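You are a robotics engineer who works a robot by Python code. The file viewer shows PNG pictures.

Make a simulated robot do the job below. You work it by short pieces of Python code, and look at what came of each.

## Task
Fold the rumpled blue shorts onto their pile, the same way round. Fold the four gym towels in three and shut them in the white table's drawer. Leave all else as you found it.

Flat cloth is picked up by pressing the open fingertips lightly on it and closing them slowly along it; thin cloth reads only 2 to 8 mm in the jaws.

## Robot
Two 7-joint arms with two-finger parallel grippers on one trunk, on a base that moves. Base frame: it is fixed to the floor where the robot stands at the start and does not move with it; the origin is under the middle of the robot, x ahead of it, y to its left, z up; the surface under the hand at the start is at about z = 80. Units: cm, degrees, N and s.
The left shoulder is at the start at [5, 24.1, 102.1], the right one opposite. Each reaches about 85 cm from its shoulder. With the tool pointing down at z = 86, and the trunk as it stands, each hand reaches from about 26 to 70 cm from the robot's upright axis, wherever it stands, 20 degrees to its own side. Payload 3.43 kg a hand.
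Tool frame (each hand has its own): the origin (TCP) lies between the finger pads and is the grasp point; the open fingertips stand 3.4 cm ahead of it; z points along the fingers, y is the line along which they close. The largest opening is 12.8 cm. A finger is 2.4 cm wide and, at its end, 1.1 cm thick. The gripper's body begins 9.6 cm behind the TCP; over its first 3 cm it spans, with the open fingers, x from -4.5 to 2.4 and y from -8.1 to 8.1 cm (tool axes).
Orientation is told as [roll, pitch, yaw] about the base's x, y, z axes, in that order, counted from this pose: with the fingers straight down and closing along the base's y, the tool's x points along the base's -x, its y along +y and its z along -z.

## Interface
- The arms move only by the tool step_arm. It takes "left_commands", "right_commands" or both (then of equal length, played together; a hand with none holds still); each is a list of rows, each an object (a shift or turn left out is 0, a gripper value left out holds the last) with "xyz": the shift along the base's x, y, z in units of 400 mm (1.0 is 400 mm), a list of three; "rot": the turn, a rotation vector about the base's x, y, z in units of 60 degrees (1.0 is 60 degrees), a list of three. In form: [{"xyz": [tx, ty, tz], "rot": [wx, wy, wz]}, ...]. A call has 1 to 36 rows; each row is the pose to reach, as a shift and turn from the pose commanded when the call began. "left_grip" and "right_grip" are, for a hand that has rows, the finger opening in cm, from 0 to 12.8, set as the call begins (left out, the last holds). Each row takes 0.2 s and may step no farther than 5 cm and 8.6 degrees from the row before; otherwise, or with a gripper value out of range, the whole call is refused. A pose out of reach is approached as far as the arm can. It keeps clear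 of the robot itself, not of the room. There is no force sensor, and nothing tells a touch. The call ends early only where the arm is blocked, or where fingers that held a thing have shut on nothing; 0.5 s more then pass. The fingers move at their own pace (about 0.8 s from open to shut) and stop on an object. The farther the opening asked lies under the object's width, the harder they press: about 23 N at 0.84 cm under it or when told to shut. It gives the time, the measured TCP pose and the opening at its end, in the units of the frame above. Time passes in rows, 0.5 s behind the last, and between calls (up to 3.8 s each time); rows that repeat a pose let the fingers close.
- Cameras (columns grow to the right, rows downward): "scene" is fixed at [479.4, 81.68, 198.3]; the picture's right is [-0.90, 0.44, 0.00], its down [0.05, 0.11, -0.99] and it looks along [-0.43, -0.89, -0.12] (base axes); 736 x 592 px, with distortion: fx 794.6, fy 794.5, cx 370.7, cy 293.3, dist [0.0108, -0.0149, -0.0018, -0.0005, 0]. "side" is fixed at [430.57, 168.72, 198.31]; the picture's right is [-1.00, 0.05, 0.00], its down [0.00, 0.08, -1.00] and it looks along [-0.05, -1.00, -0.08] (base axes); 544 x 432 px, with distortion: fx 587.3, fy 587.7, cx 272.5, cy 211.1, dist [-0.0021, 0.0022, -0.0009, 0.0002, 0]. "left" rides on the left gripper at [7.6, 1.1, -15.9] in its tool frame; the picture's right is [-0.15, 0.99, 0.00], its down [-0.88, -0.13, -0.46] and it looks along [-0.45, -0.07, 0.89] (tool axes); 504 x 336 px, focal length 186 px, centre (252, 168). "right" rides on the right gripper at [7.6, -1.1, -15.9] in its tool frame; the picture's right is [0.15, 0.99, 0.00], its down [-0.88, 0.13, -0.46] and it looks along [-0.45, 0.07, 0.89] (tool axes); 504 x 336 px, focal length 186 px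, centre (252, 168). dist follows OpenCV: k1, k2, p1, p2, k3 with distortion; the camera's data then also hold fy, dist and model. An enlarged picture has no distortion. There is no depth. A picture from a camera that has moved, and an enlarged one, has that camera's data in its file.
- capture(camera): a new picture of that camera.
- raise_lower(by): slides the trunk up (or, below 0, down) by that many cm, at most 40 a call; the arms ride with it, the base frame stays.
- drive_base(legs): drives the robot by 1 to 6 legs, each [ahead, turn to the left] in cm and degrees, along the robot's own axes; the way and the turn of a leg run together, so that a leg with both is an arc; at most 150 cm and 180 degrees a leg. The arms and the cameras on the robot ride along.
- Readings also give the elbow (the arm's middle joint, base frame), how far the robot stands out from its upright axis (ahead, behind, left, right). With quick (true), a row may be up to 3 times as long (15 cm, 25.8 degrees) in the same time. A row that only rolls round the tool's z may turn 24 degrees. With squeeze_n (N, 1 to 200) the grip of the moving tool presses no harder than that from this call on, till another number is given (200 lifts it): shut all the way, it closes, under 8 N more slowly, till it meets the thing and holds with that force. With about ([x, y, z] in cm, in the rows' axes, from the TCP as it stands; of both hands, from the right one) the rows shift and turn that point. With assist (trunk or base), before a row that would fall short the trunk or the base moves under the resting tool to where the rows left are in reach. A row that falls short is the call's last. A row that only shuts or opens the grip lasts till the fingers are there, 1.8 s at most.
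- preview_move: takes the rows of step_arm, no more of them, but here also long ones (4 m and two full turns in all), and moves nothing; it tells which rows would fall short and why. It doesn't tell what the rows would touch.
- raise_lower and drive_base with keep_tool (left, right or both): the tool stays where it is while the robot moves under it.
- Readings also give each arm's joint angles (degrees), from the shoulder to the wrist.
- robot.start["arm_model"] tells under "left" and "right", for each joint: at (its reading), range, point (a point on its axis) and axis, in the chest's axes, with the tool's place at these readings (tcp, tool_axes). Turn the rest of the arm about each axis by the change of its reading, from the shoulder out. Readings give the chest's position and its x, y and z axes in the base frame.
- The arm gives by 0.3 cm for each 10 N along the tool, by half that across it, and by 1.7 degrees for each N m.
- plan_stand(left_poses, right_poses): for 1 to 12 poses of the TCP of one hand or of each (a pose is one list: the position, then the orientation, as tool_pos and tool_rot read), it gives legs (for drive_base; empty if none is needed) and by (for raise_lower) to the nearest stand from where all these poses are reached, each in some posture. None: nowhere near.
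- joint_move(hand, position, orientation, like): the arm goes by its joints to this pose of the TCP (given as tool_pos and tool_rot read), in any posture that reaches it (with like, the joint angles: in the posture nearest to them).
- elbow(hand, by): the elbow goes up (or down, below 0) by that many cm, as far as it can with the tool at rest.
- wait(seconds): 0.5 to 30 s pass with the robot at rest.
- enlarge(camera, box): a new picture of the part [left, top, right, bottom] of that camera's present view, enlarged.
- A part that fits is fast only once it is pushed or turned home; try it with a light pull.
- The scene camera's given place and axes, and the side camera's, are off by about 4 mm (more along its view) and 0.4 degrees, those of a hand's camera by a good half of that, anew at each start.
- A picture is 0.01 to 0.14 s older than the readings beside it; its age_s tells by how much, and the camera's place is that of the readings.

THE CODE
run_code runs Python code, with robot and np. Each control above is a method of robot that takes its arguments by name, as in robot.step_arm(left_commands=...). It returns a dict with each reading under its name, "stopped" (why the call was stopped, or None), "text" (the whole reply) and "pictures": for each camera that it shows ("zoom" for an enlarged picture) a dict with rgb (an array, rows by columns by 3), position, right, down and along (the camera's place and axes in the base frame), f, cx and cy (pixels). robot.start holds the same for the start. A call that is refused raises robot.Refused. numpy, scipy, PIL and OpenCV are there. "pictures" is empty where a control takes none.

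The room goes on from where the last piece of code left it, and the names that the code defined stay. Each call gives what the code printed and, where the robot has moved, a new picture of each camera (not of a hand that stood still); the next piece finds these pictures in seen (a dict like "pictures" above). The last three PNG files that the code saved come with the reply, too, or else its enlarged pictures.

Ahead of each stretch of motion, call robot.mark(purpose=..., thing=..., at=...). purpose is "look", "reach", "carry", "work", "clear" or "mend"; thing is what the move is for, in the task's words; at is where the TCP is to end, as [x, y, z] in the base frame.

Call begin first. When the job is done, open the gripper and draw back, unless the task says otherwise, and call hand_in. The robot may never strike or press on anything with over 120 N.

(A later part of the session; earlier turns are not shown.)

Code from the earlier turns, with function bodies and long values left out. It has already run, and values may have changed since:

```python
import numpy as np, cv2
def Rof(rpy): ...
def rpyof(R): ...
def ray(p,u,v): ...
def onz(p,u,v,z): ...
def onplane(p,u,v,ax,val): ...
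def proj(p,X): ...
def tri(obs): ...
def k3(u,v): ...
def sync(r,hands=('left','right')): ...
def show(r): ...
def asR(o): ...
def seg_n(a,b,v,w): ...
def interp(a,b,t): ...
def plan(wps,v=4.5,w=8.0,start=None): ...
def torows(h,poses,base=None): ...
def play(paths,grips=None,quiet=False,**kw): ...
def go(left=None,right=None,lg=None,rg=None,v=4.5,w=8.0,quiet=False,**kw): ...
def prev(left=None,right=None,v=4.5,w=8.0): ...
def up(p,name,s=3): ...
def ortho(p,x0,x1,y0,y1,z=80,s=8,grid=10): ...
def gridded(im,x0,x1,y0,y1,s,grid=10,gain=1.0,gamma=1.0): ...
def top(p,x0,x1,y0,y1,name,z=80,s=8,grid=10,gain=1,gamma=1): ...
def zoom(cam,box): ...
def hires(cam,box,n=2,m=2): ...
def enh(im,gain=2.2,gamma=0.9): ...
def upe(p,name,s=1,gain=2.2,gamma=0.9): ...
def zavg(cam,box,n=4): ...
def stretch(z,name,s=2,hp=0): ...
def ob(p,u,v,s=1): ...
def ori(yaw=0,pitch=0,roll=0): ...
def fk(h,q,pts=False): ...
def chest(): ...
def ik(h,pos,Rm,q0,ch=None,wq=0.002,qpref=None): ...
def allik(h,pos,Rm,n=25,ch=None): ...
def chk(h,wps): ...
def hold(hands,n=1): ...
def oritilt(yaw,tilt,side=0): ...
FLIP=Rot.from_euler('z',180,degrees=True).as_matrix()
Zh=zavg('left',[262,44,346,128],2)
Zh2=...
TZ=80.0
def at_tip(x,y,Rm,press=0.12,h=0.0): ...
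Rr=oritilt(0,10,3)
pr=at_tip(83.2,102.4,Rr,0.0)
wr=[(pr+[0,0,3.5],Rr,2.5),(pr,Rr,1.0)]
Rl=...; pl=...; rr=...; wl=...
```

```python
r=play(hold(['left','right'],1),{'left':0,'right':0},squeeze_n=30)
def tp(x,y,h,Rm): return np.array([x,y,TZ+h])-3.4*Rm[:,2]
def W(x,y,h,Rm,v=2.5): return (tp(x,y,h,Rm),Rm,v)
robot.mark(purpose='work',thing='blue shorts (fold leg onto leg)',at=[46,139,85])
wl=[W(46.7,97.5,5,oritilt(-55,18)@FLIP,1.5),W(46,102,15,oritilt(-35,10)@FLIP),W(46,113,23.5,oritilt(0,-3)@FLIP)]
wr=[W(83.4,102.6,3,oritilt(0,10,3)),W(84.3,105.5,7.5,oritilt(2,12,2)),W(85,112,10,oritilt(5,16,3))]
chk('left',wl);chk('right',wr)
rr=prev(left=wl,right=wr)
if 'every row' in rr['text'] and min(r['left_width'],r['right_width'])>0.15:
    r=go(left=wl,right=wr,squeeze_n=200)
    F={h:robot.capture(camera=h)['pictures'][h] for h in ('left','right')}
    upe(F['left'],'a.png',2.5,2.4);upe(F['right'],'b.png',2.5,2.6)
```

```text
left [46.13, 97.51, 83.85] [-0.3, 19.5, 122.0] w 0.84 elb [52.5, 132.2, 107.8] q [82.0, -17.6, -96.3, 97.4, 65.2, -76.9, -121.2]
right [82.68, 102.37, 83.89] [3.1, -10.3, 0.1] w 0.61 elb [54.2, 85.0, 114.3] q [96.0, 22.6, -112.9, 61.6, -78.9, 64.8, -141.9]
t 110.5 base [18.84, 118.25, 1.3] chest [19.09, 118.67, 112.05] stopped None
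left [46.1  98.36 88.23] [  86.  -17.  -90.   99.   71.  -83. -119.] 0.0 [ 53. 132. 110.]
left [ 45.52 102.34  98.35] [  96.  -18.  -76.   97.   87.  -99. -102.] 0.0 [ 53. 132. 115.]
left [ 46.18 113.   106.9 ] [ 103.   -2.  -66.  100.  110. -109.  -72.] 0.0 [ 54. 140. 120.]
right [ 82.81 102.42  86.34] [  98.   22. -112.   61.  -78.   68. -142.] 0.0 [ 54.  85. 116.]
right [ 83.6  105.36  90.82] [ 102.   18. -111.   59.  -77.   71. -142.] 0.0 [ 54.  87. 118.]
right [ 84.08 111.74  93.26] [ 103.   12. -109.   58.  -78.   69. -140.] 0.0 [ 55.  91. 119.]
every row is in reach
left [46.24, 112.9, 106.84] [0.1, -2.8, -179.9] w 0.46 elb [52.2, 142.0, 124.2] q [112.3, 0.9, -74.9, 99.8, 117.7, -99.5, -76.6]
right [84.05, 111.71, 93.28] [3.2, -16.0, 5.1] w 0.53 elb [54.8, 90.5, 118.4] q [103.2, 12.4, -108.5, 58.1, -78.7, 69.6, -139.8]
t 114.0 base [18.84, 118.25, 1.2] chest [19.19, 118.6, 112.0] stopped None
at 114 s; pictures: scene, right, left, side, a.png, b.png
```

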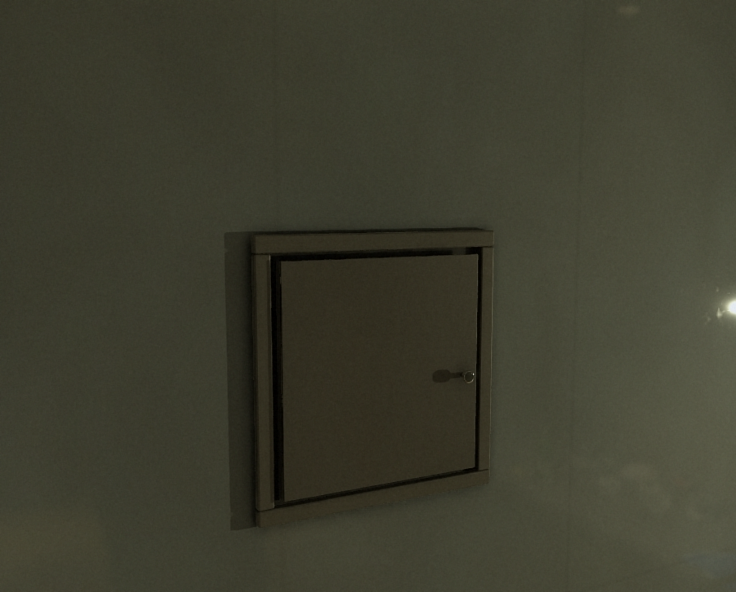

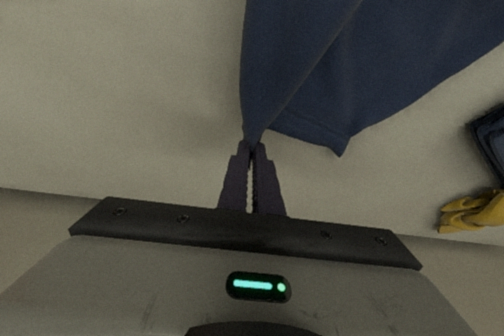

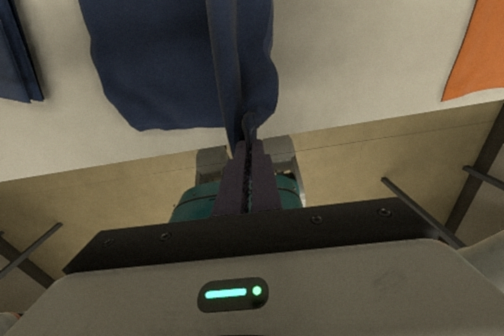

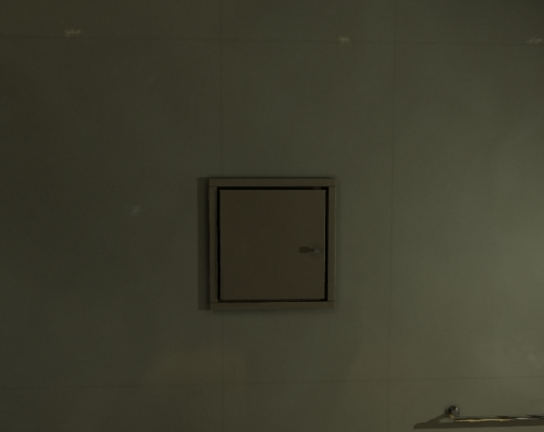

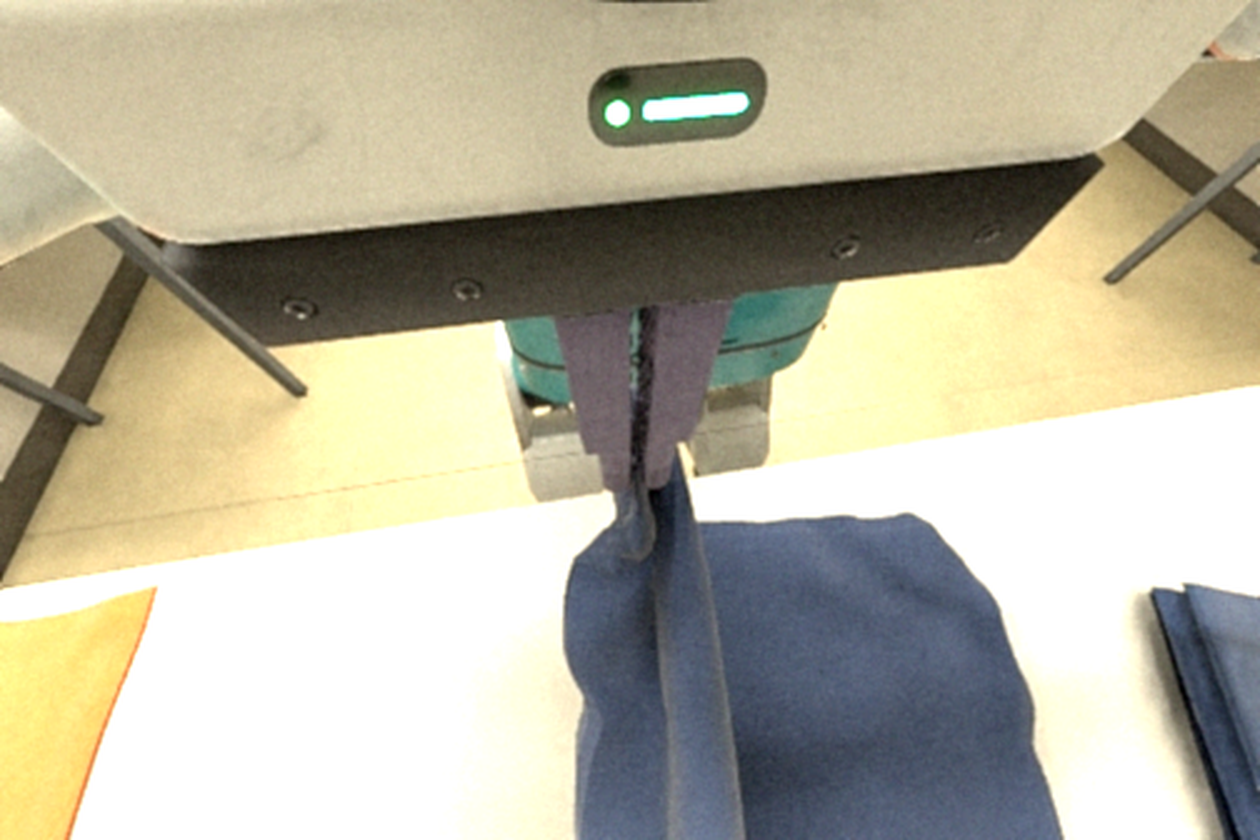

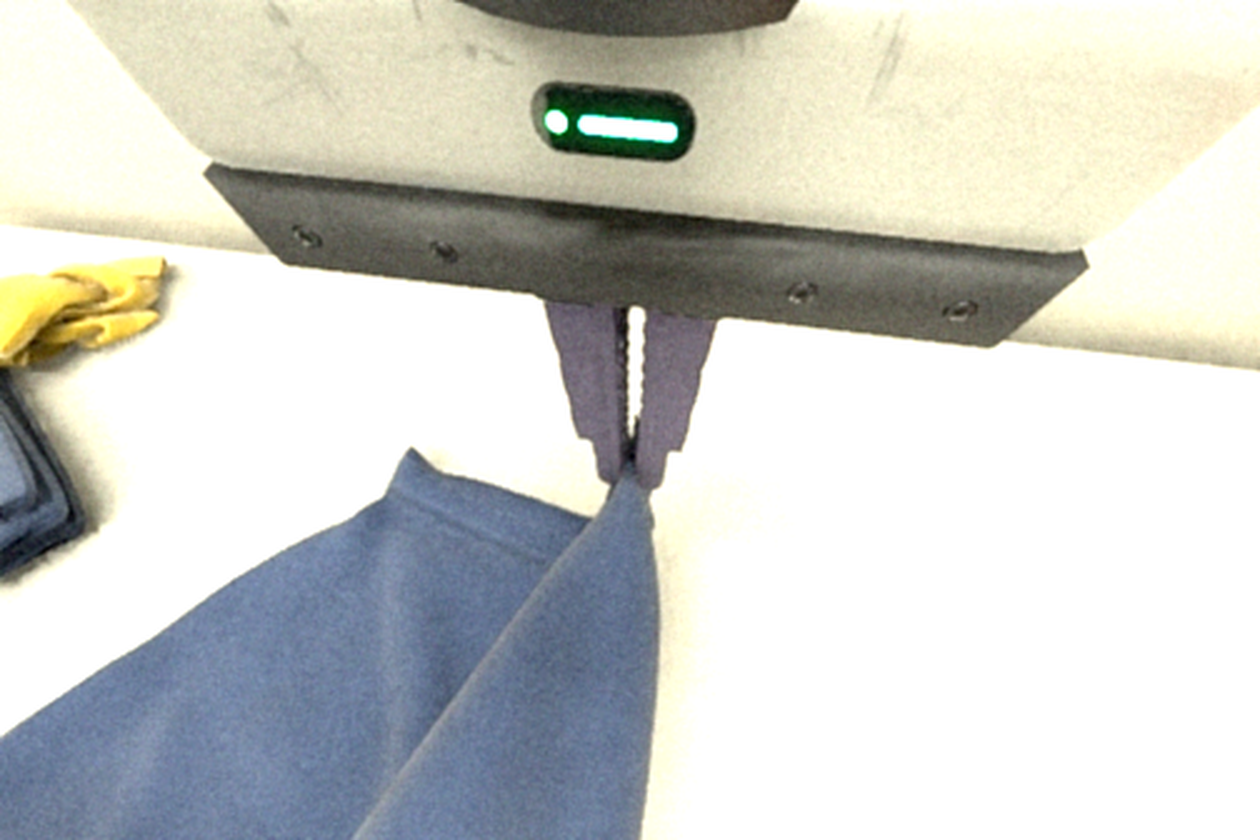

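```python
GL=hires('left',[42,0,336,196],2,2); GR=hires('right',[210,0,504,196],2,2)
top(GL,36,98,95,150,'a.png',z=80.4,s=16,grid=5,gain=2.6);top(GR,36,98,95,150,'b.png',z=80.4,s=16,grid=5,gain=2.6)
```

```text
at 115 s; pictures: a.png, b.png
```

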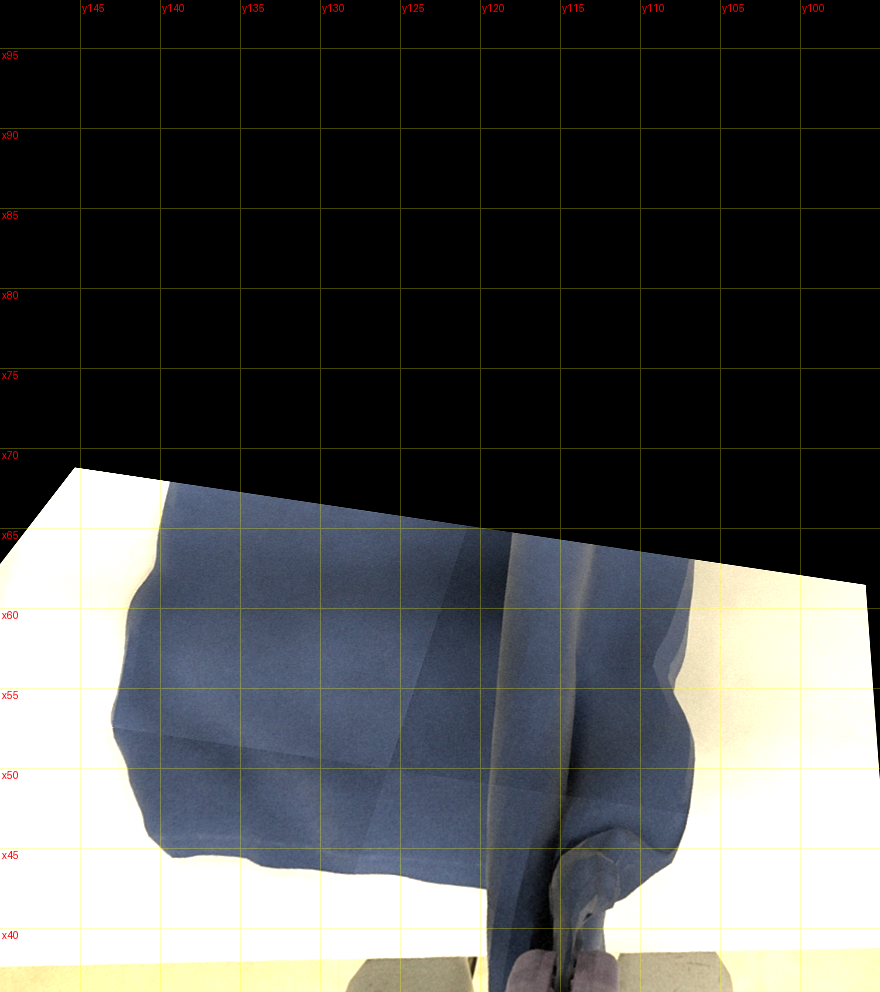

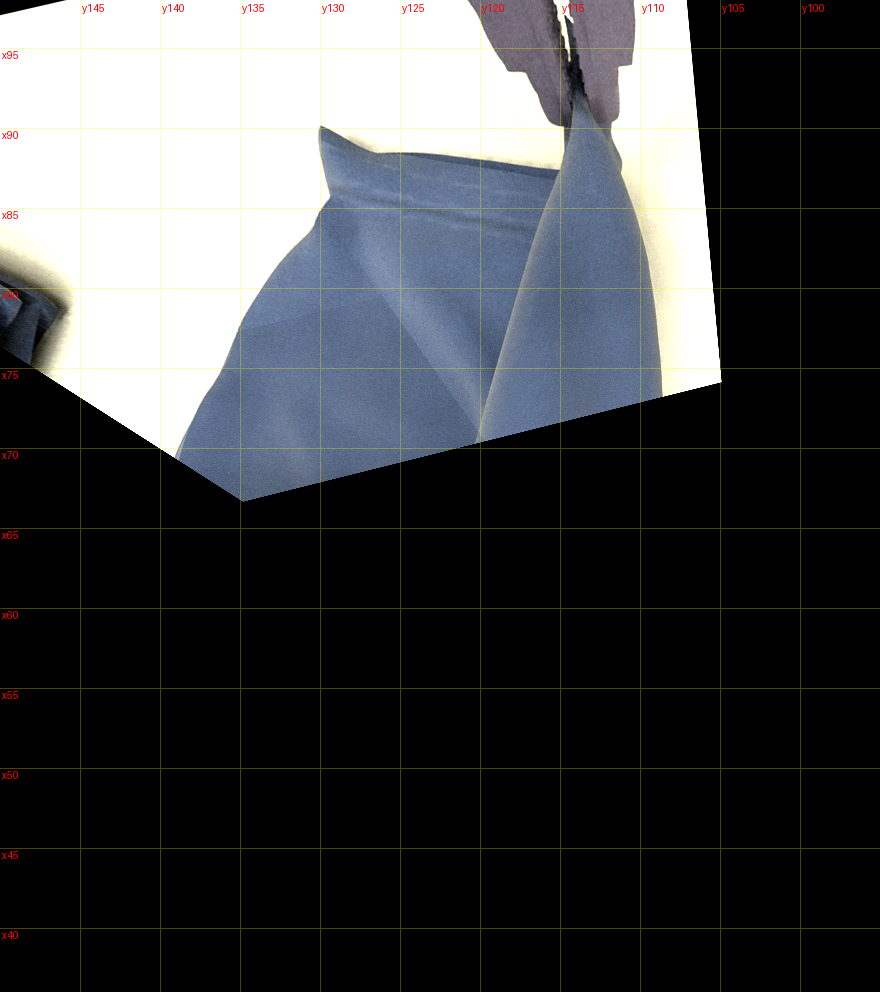

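```python
wl=[W(46,124,21.5,oritilt(12,-2,-6)@FLIP),W(46,134,13.5,oritilt(25,-5,-10)@FLIP),W(46,139.3,5.5,oritilt(32,-6,-12)@FLIP,2),W(46,139.3,1.6,oritilt(32,-6,-12)@FLIP,1.3)]
wr=[W(85.3,116.3,8.8,oritilt(7,18,3)),W(85.6,120.3,5.7,oritilt(8,21,3)),W(86,122,3,oritilt(10,22,2)),W(86,122,1.7,oritilt(10,22,2))]
chk('left',wl);chk('right',wr)
rr=prev(left=wl,right=wr)
if 'every row' in rr['text']:
    r=go(left=wl,right=wr)
    F={h:robot.capture(camera=h)['pictures'][h] for h in ('left','right')}
    upe(F['left'],'a.png',2.5,2.4);upe(F['right'],'b.png',2.5,2.6)
```

```text
left [ 46.04 124.37 104.88] [108.  27. -72. 124. 118. -95. -67.] 0.0 [ 50. 156. 121.]
left [ 46.01 134.66  96.84] [ 97.  58. -76. 141. 109. -88. -71.] 0.04 [ 41. 168. 115.]
left [ 45.92 140.08  88.81] [ 76.  74. -76. 141.  95. -82. -82.] 1.76 [ 33. 172. 110.]
left [ 45.92 140.08  84.91] [ 64.  73. -73. 141.  85. -78. -83.] 1.47 [ 33. 172. 108.]
right [ 84.28 116.    92.03] [ 102.    7. -109.   55.  -80.   67. -139.] 0.0 [ 55.  94. 118.]
right [ 84.42 119.95  88.87] [  98.    1. -111.   53.  -84.   62. -135.] 0.0 [ 55.  96. 116.]
right [ 84.77 121.66  86.15] [  95.   -2. -112.   48.  -85.   59. -136.] 0.0 [ 55.  98. 114.]
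right [ 84.77 121.66  84.85] [  94.   -3. -112.   48.  -86.   58. -136.] 0.0 [ 56.  99. 113.]
left hand would fall short: row 14, 15, 16, 17, 18, 19 (row 14: joint 4 at its end (1 is at the shoulder); short by 1.0 cm and 1.0 degrees; the last pose is in reach with the trunk moved by 5.0 cm; with assist the robot looks for a place from which the rows are in reach)
at 115 s; pictures: scene, side
```

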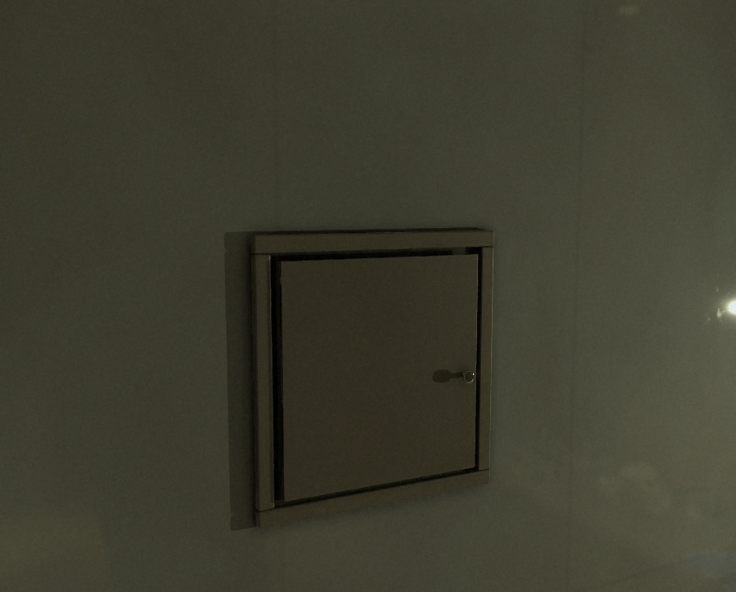

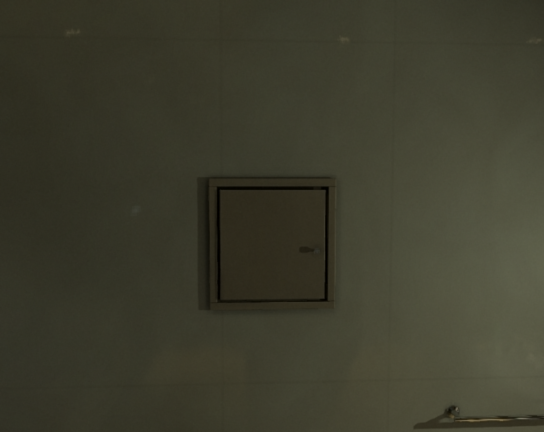

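```python
wl=[W(46,124,21.5,ori(-168,7,-6)),W(46,134,13.5,ori(-155,12,-10)),W(46,139.3,5.5,ori(-148,15,-12),2),W(46,139.3,1.6,ori(-148,15,-12),1.3)]
chk('left',wl)
rr=prev(left=wl,right=wr)
if 'every row' in rr['text']:
    r=go(left=wl,right=wr)
    F={h:robot.capture(camera=h)['pictures'][h] for h in ('left','right')}
    upe(F['left'],'a.png',2.5,2.4);upe(F['right'],'b.png',2.5,2.6)
```

```text
left [ 46.41 124.35 104.86] [106.  27. -73. 119. 121. -97. -71.] 0.0 [ 51. 156. 120.]
left [ 46.71 134.58  96.78] [ 94.  53. -78. 130. 116. -93. -77.] 0.0 [ 43. 167. 114.]
left [ 46.88 139.98  88.71] [ 84.  66. -85. 130. 106. -87. -87.] 0.0 [ 38. 171. 111.]
left [ 46.88 139.98  84.81] [ 80.  65. -89. 129. 100. -83. -88.] 0.0 [ 38. 170. 109.]
every row is in reach
left [46.94, 139.81, 85.01] [2.9, -18.7, -149.9] w 0.46 elb [37.5, 170.4, 108.6] q [75.9, 65.1, -84.4, 129.4, 99.5, -84.5, -87.7]
right [84.54, 121.88, 85.02] [2.4, -21.9, 9.9] w 0.53 elb [55.5, 98.6, 113.6] q [94.4, -2.7, -113.2, 48.3, -84.5, 57.8, -135.8]
t 119.6 base [18.84, 118.25, 1.3] chest [19.12, 118.6, 112.01] stopped None
at 120 s; pictures: scene, right, left, side, a.png, b.png
```

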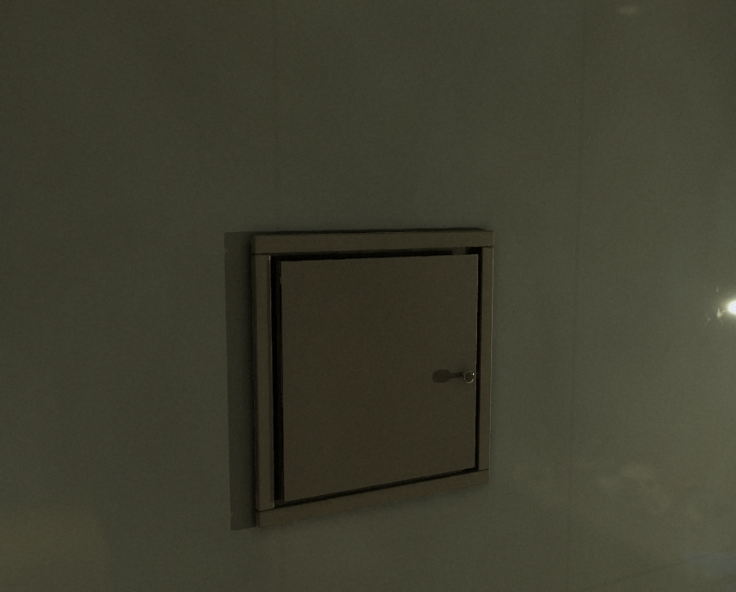

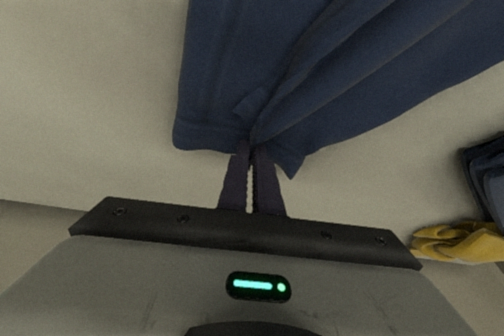

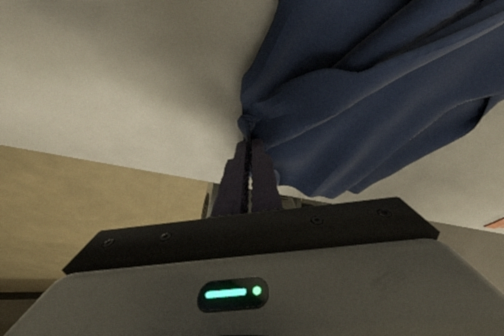

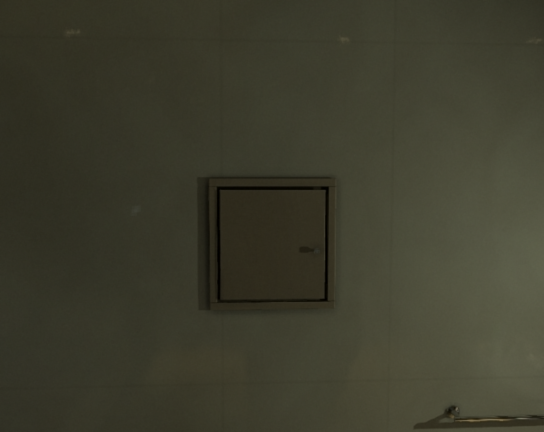

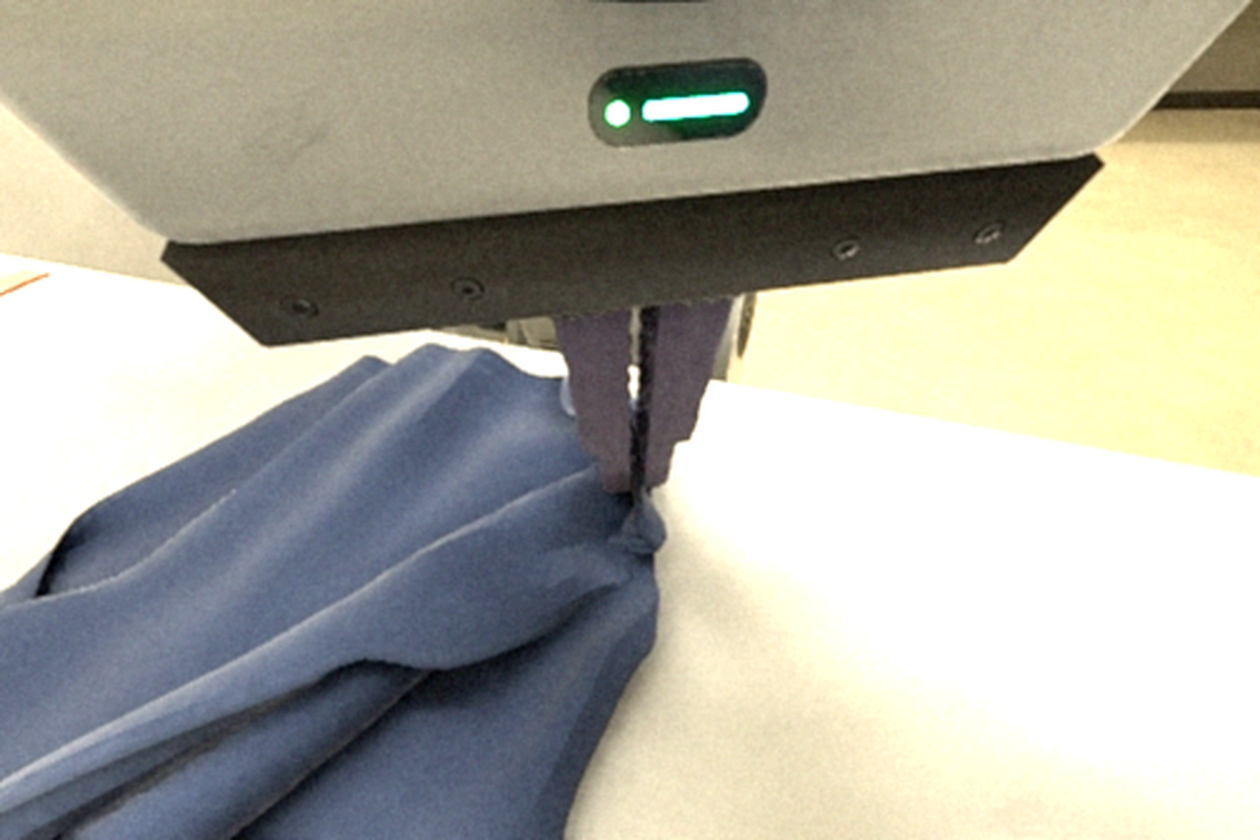

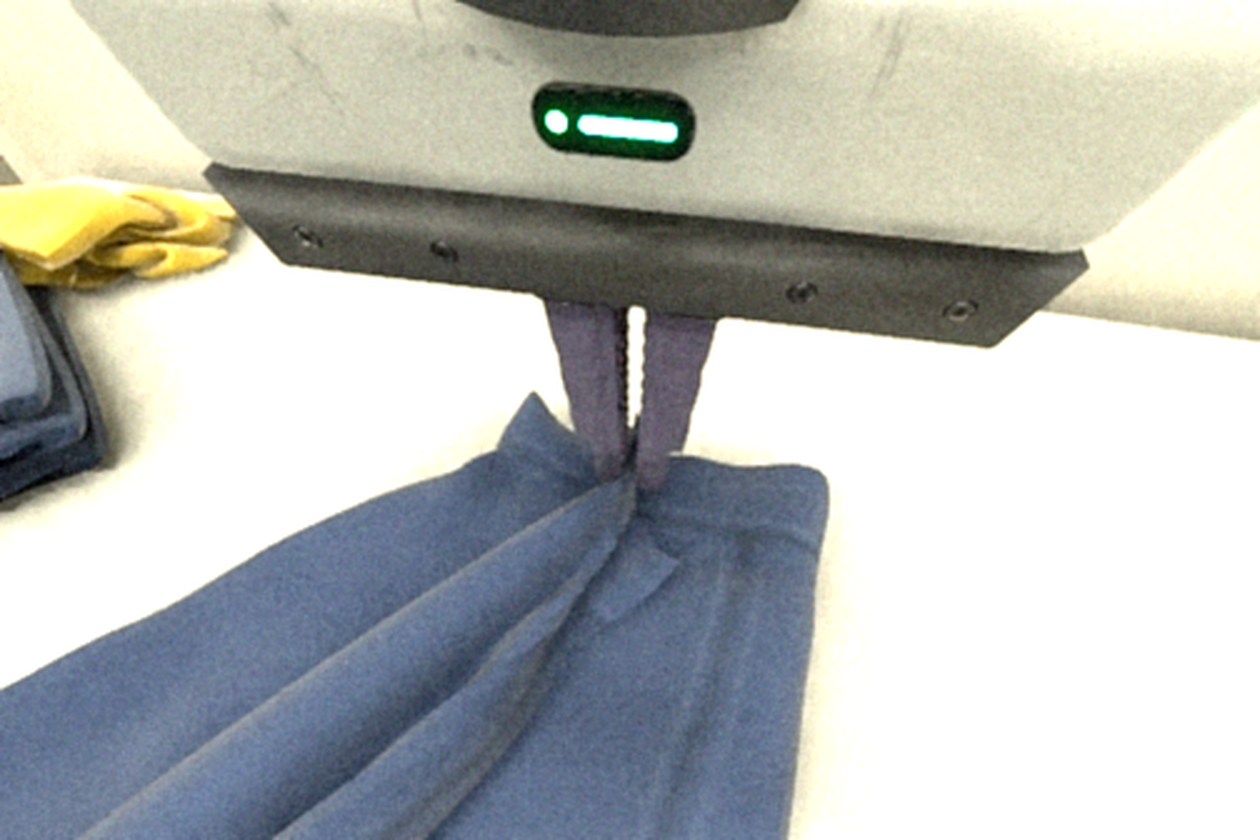

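```python
robot.mark(purpose='clear',thing='blue shorts (waistband)',at=[70,118,106])
r=play(hold(['right'],1),{'right':3.5},quiet=True)
wr=[([85,121.5,90],oritilt(10,22,2),2),([66,116,108],oritilt(0,8,0))]
chk('right',wr)
r=go(right=wr,rg=8)
GR=hires('right',[168,0,462,196],3,3); upe(GR,'a.png',0.8,2.8)
top(GR,45,98,100,150,'b.png',z=81,s=20,grid=5,gain=2.8)
```

```text
right [ 85.  121.5  90. ] [  99.   -2. -111.   48.  -82.   62. -138.] 0.0 [ 55.  98. 116.]
right [ 66 116 108] [ 126.   15. -103.   85.  -62.   88. -113.] 0.0 [ 50.  89. 130.]
left [46.82, 139.85, 84.92] [2.5, -19.0, -149.9] w 0.46 elb [37.6, 170.4, 108.8] q [76.9, 65.0, -85.7, 129.3, 99.8, -84.2, -87.8]
right [66.04, 115.99, 108.08] [0.2, -8.2, -0.2] w 8.02 elb [50.0, 88.8, 129.2] q [125.0, 15.4, -101.2, 85.0, -64.0, 89.0, -111.8]
t 127.2 base [18.84, 118.25, 1.2] chest [19.19, 118.59, 112.03] stopped None
at 127 s; pictures: scene, right, side, a.png, b.png
```

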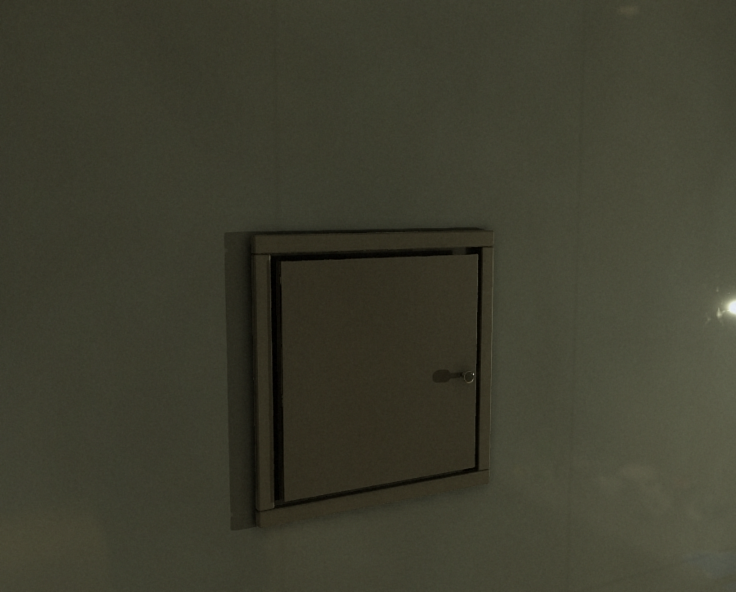

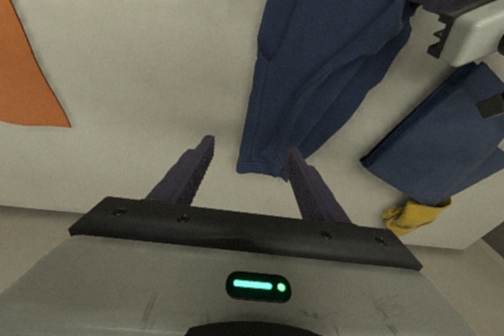

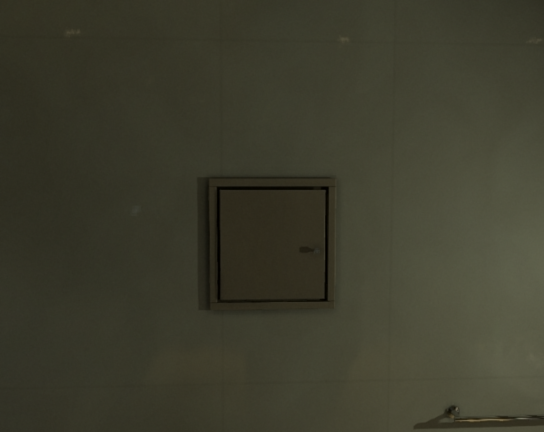

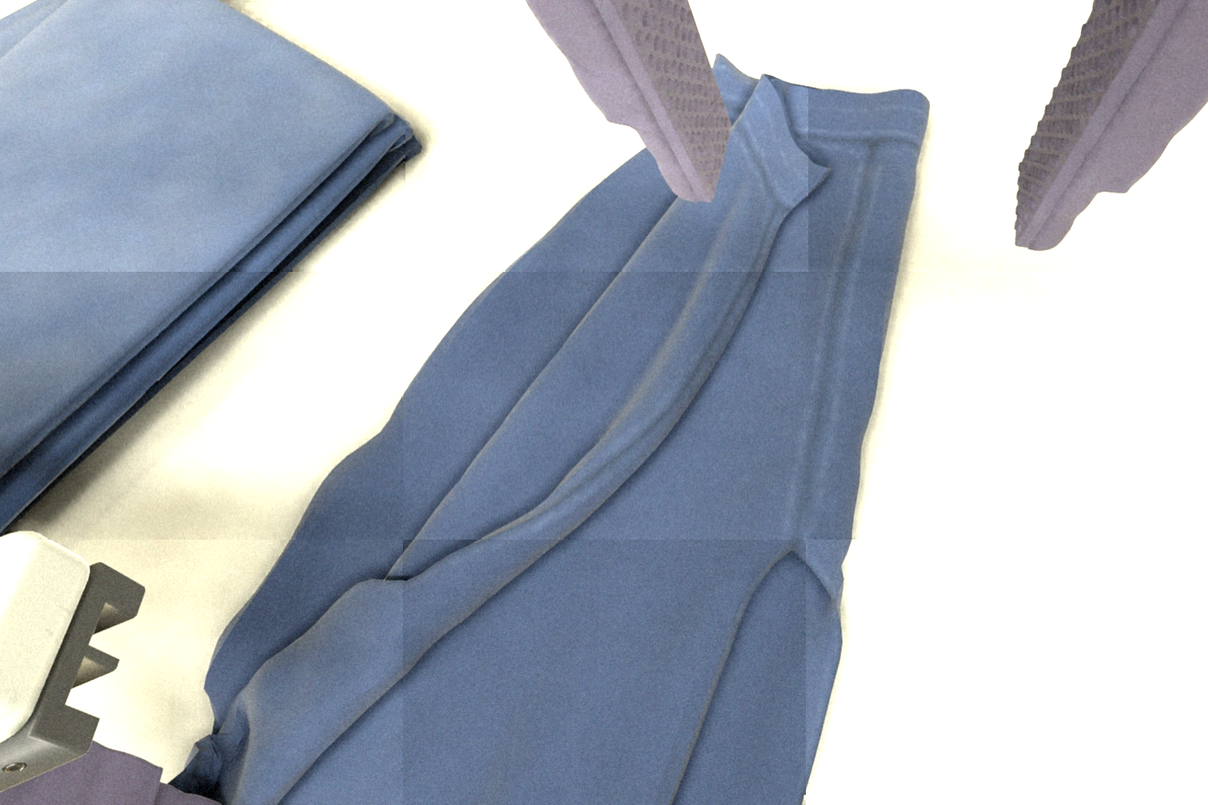

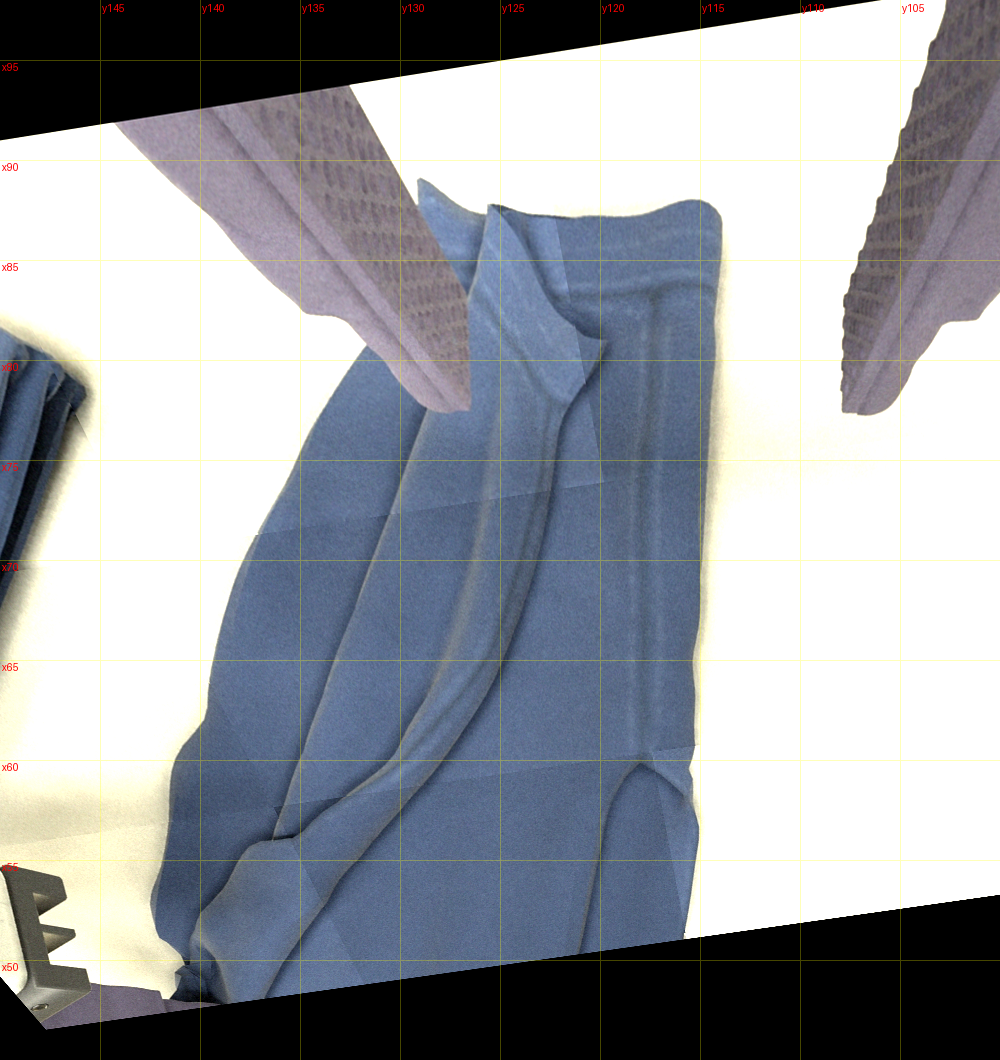

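```python
Zw=zavg('right',[236,132,320,188],3); upe(Zw,'a.png',2.4,3.2)
robot.mark(purpose='mend',thing='blue shorts (take the true right waist corner)',at=[81,120,85])
Rr=ori(-90,-4,18)
wr=[([79.5,119,93],Rr)]
chk('right',wr)
rr=prev(right=wr)
if 'every row' in rr['text']:
    r=go(right=wr,rg=7)
    Zw2=hires('right',[168,84,336,196],2,2); upe(Zw2,'b.png',1.3,3.2)
```

```text
right [ 79.5 119.   93. ] [ 104.    9. -112.   55.  -57.   67.  -49.] 0.0 [ 55.  92. 119.]
every row is in reach
left [46.82, 139.86, 84.92] [2.5, -18.9, -149.9] w 0.46 elb [37.6, 170.4, 108.7] q [76.9, 65.0, -85.7, 129.4, 99.8, -84.3, -87.7]
right [79.5, 118.99, 92.98] [3.9, 17.9, -89.9] w 6.99 elb [55.0, 92.6, 118.8] q [104.1, 8.2, -112.6, 54.7, -55.5, 67.1, -49.2]
t 130.0 base [18.84, 118.24, 1.2] chest [19.17, 118.59, 111.97] stopped None
at 130 s; pictures: scene, right, side, a.png, b.png
```

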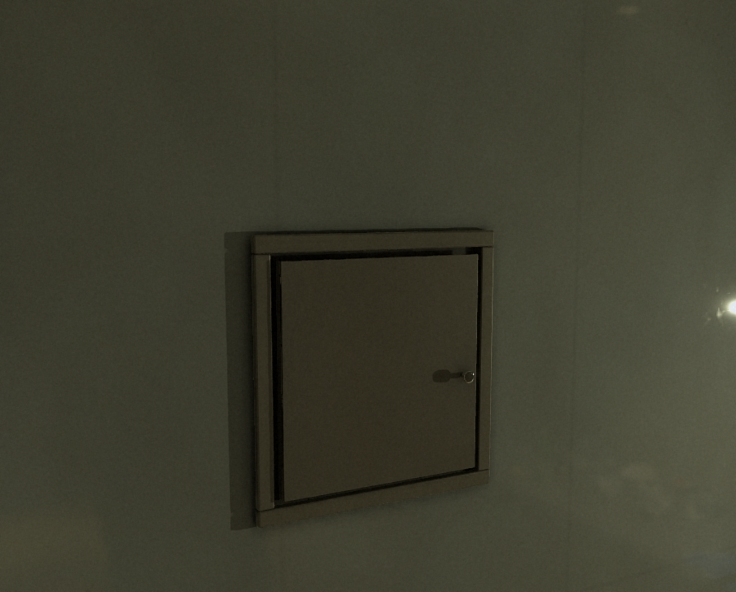

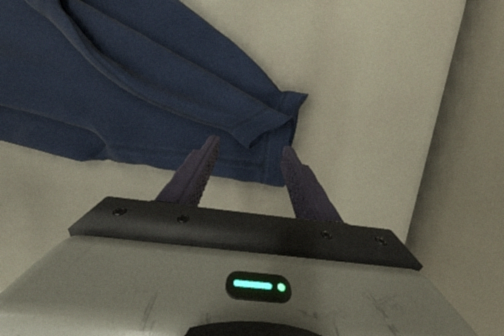

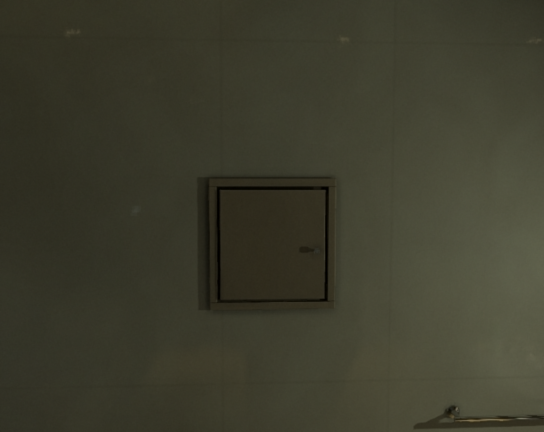

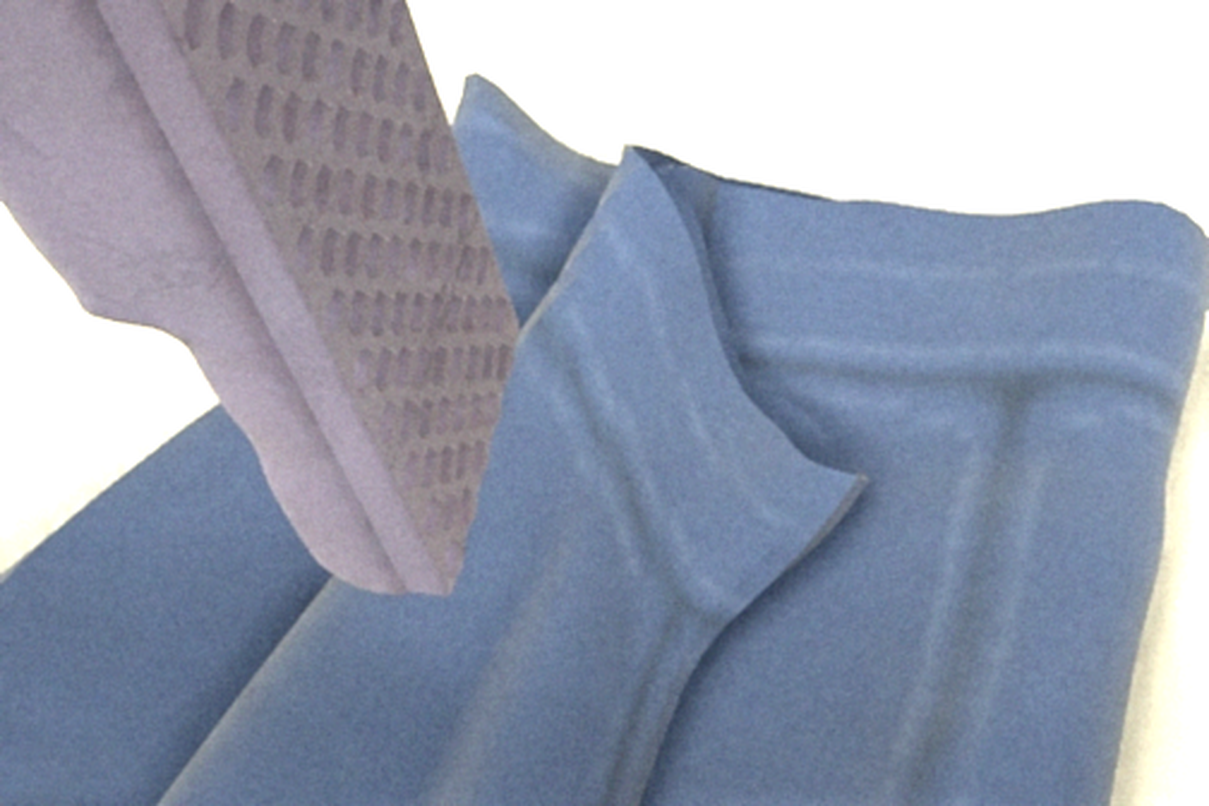

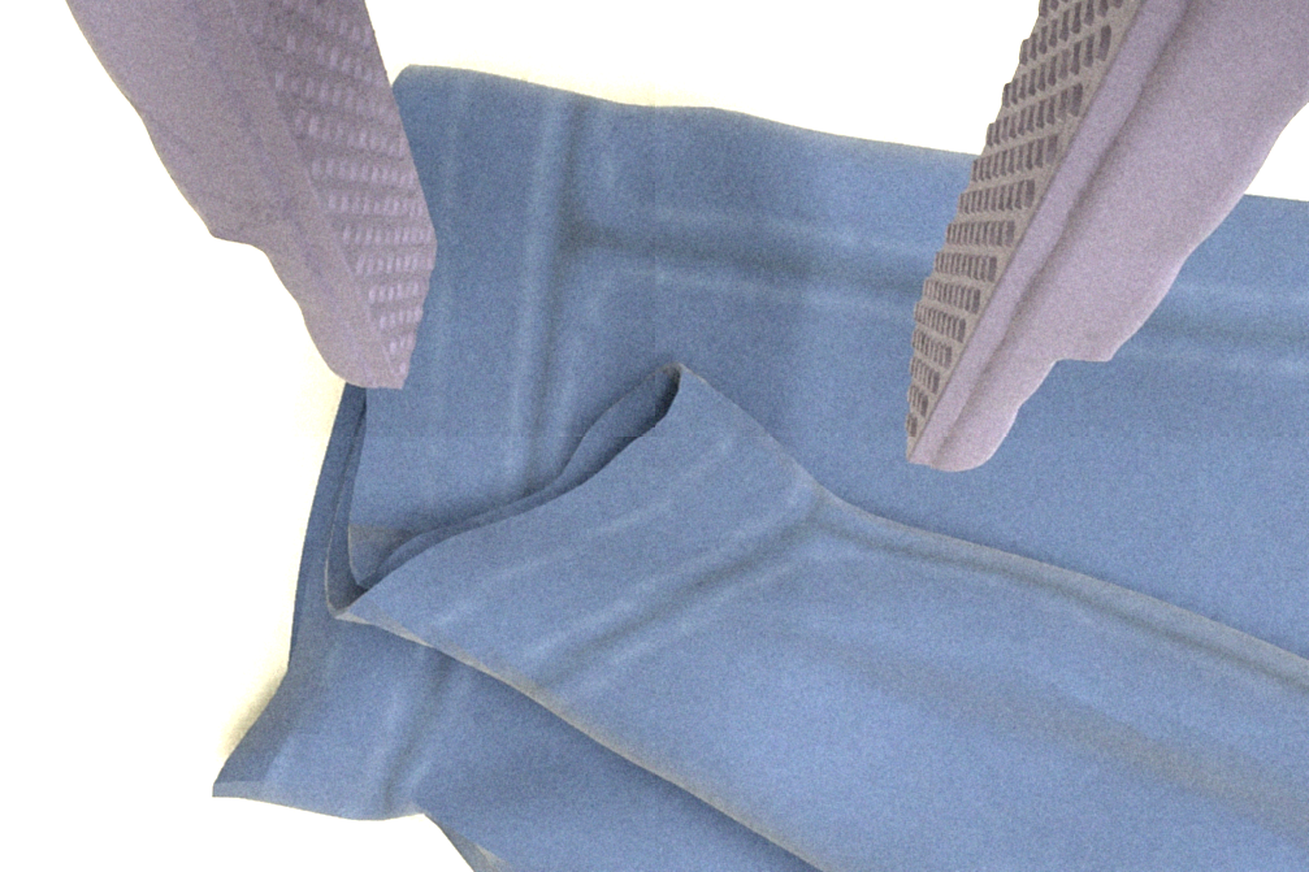

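```python
for k,o in {'tip':[ob(Zw,864,478,2.4),ob(Zw2,678,365,1.3)],'bandside':[ob(Zw,728,620,2.4),ob(Zw2,828,497,1.3)],'foldend':[ob(Zw,628,148,2.4),ob(Zw2,335,615,1.3)],'T':[ob(Zw,1012,385,2.4),ob(Zw2,575,238,1.3)],'botcorner':[ob(Zw,472,76,2.4),ob(Zw2,214,793,1.3)],'right end':[ob(Zw,1190,215,2.4),ob(Zw2,408,68,1.3)],'mid':[ob(Zw,745,385,2.4),ob(Zw2,530,510,1.3)]}.items():
    X,e=tri(o); print(k,X,np.array(e))
top(Zw2,70,92,110,134,'a.png',z=81.3,s=40,grid=2,gain=3)
```

```text
tip [ 80.15 119.68  82.4 ] [2.07 3.5 ]
bandside [ 77.09 121.66  82.26] [ 6.02 10.21]
foldend [ 85.74 125.01  83.68] [1.8  3.41]
T [ 82.5  117.4   82.33] [2.57 4.28]
botcorner [ 87.93 128.69  82.49] [1.94 3.88]
right end [ 86.06 114.57  83.31] [1.47 2.44]
mid [ 83.12 122.69  80.16] [ 6.01 10.27]
at 130 s; pictures: a.png
```

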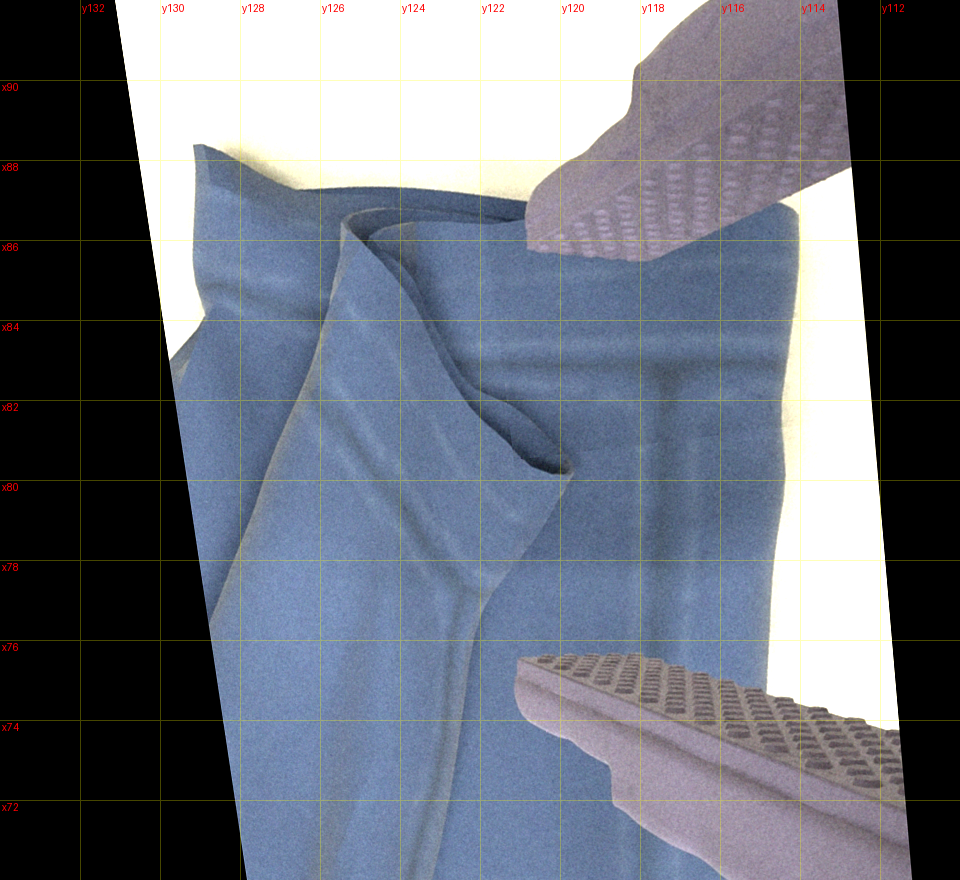

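```python
Rr=oritilt(-28,10,0)
pr=at_tip(79.4,121.5,Rr,0.0,h=1.0)
wr=[(pr+[0,0,4],Rr,2.5),(pr,Rr,1.2)]
chk('right',wr)
rr=prev(right=wr)
if 'every row' in rr['text']:
    r=go(right=wr,rg=4.4); print(pr)
    upe(zoom('right',[190,110,316,194]),'a.png',2,3)
    r=play(hold(['right'],1),{'right':0},squeeze_n=30)
    upe(zoom('right',[190,110,316,194]),'b.png',2,3)
```

```text
right [ 78.88 121.78  88.51] [ 101.  -11. -119.   42.  -69.   76. -102.] 0.0 [ 54. 103. 117.]
right [ 78.88 121.78  84.51] [  97.  -12. -121.   41.  -70.   73. -101.] 0.0 [ 54. 103. 115.]
every row is in reach
left [46.83, 139.85, 84.92] [2.5, -18.9, -149.9] w 0.46 elb [37.6, 170.4, 108.8] q [76.8, 65.0, -85.7, 129.3, 99.7, -84.2, -87.8]
right [78.88, 121.78, 84.49] [0.0, -9.7, -28.2] w 4.41 elb [54.5, 103.2, 114.5] q [96.6, -11.6, -120.6, 40.7, -70.7, 73.1, -101.2]
t 132.9 base [18.84, 118.24, 1.2] chest [19.18, 118.59, 112.06] stopped None
[ 78.88 121.78  84.51]
left [46.82, 139.86, 84.92] [2.5, -18.9, -149.9] w 0.46 elb [37.6, 170.4, 108.8] q [76.8, 65.0, -85.7, 129.3, 99.7, -84.2, -87.8]
right [78.85, 121.78, 84.64] [0.2, -9.8, -28.0] w 0.3 elb [54.5, 102.9, 114.7] q [97.0, -11.1, -120.4, 41.7, -70.8, 72.7, -101.1]
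t 134.8 base [18.84, 118.25, 1.3] chest [19.17, 118.6, 112.05] stopped None
at 135 s; pictures: scene, right, side, a.png, b.png
```

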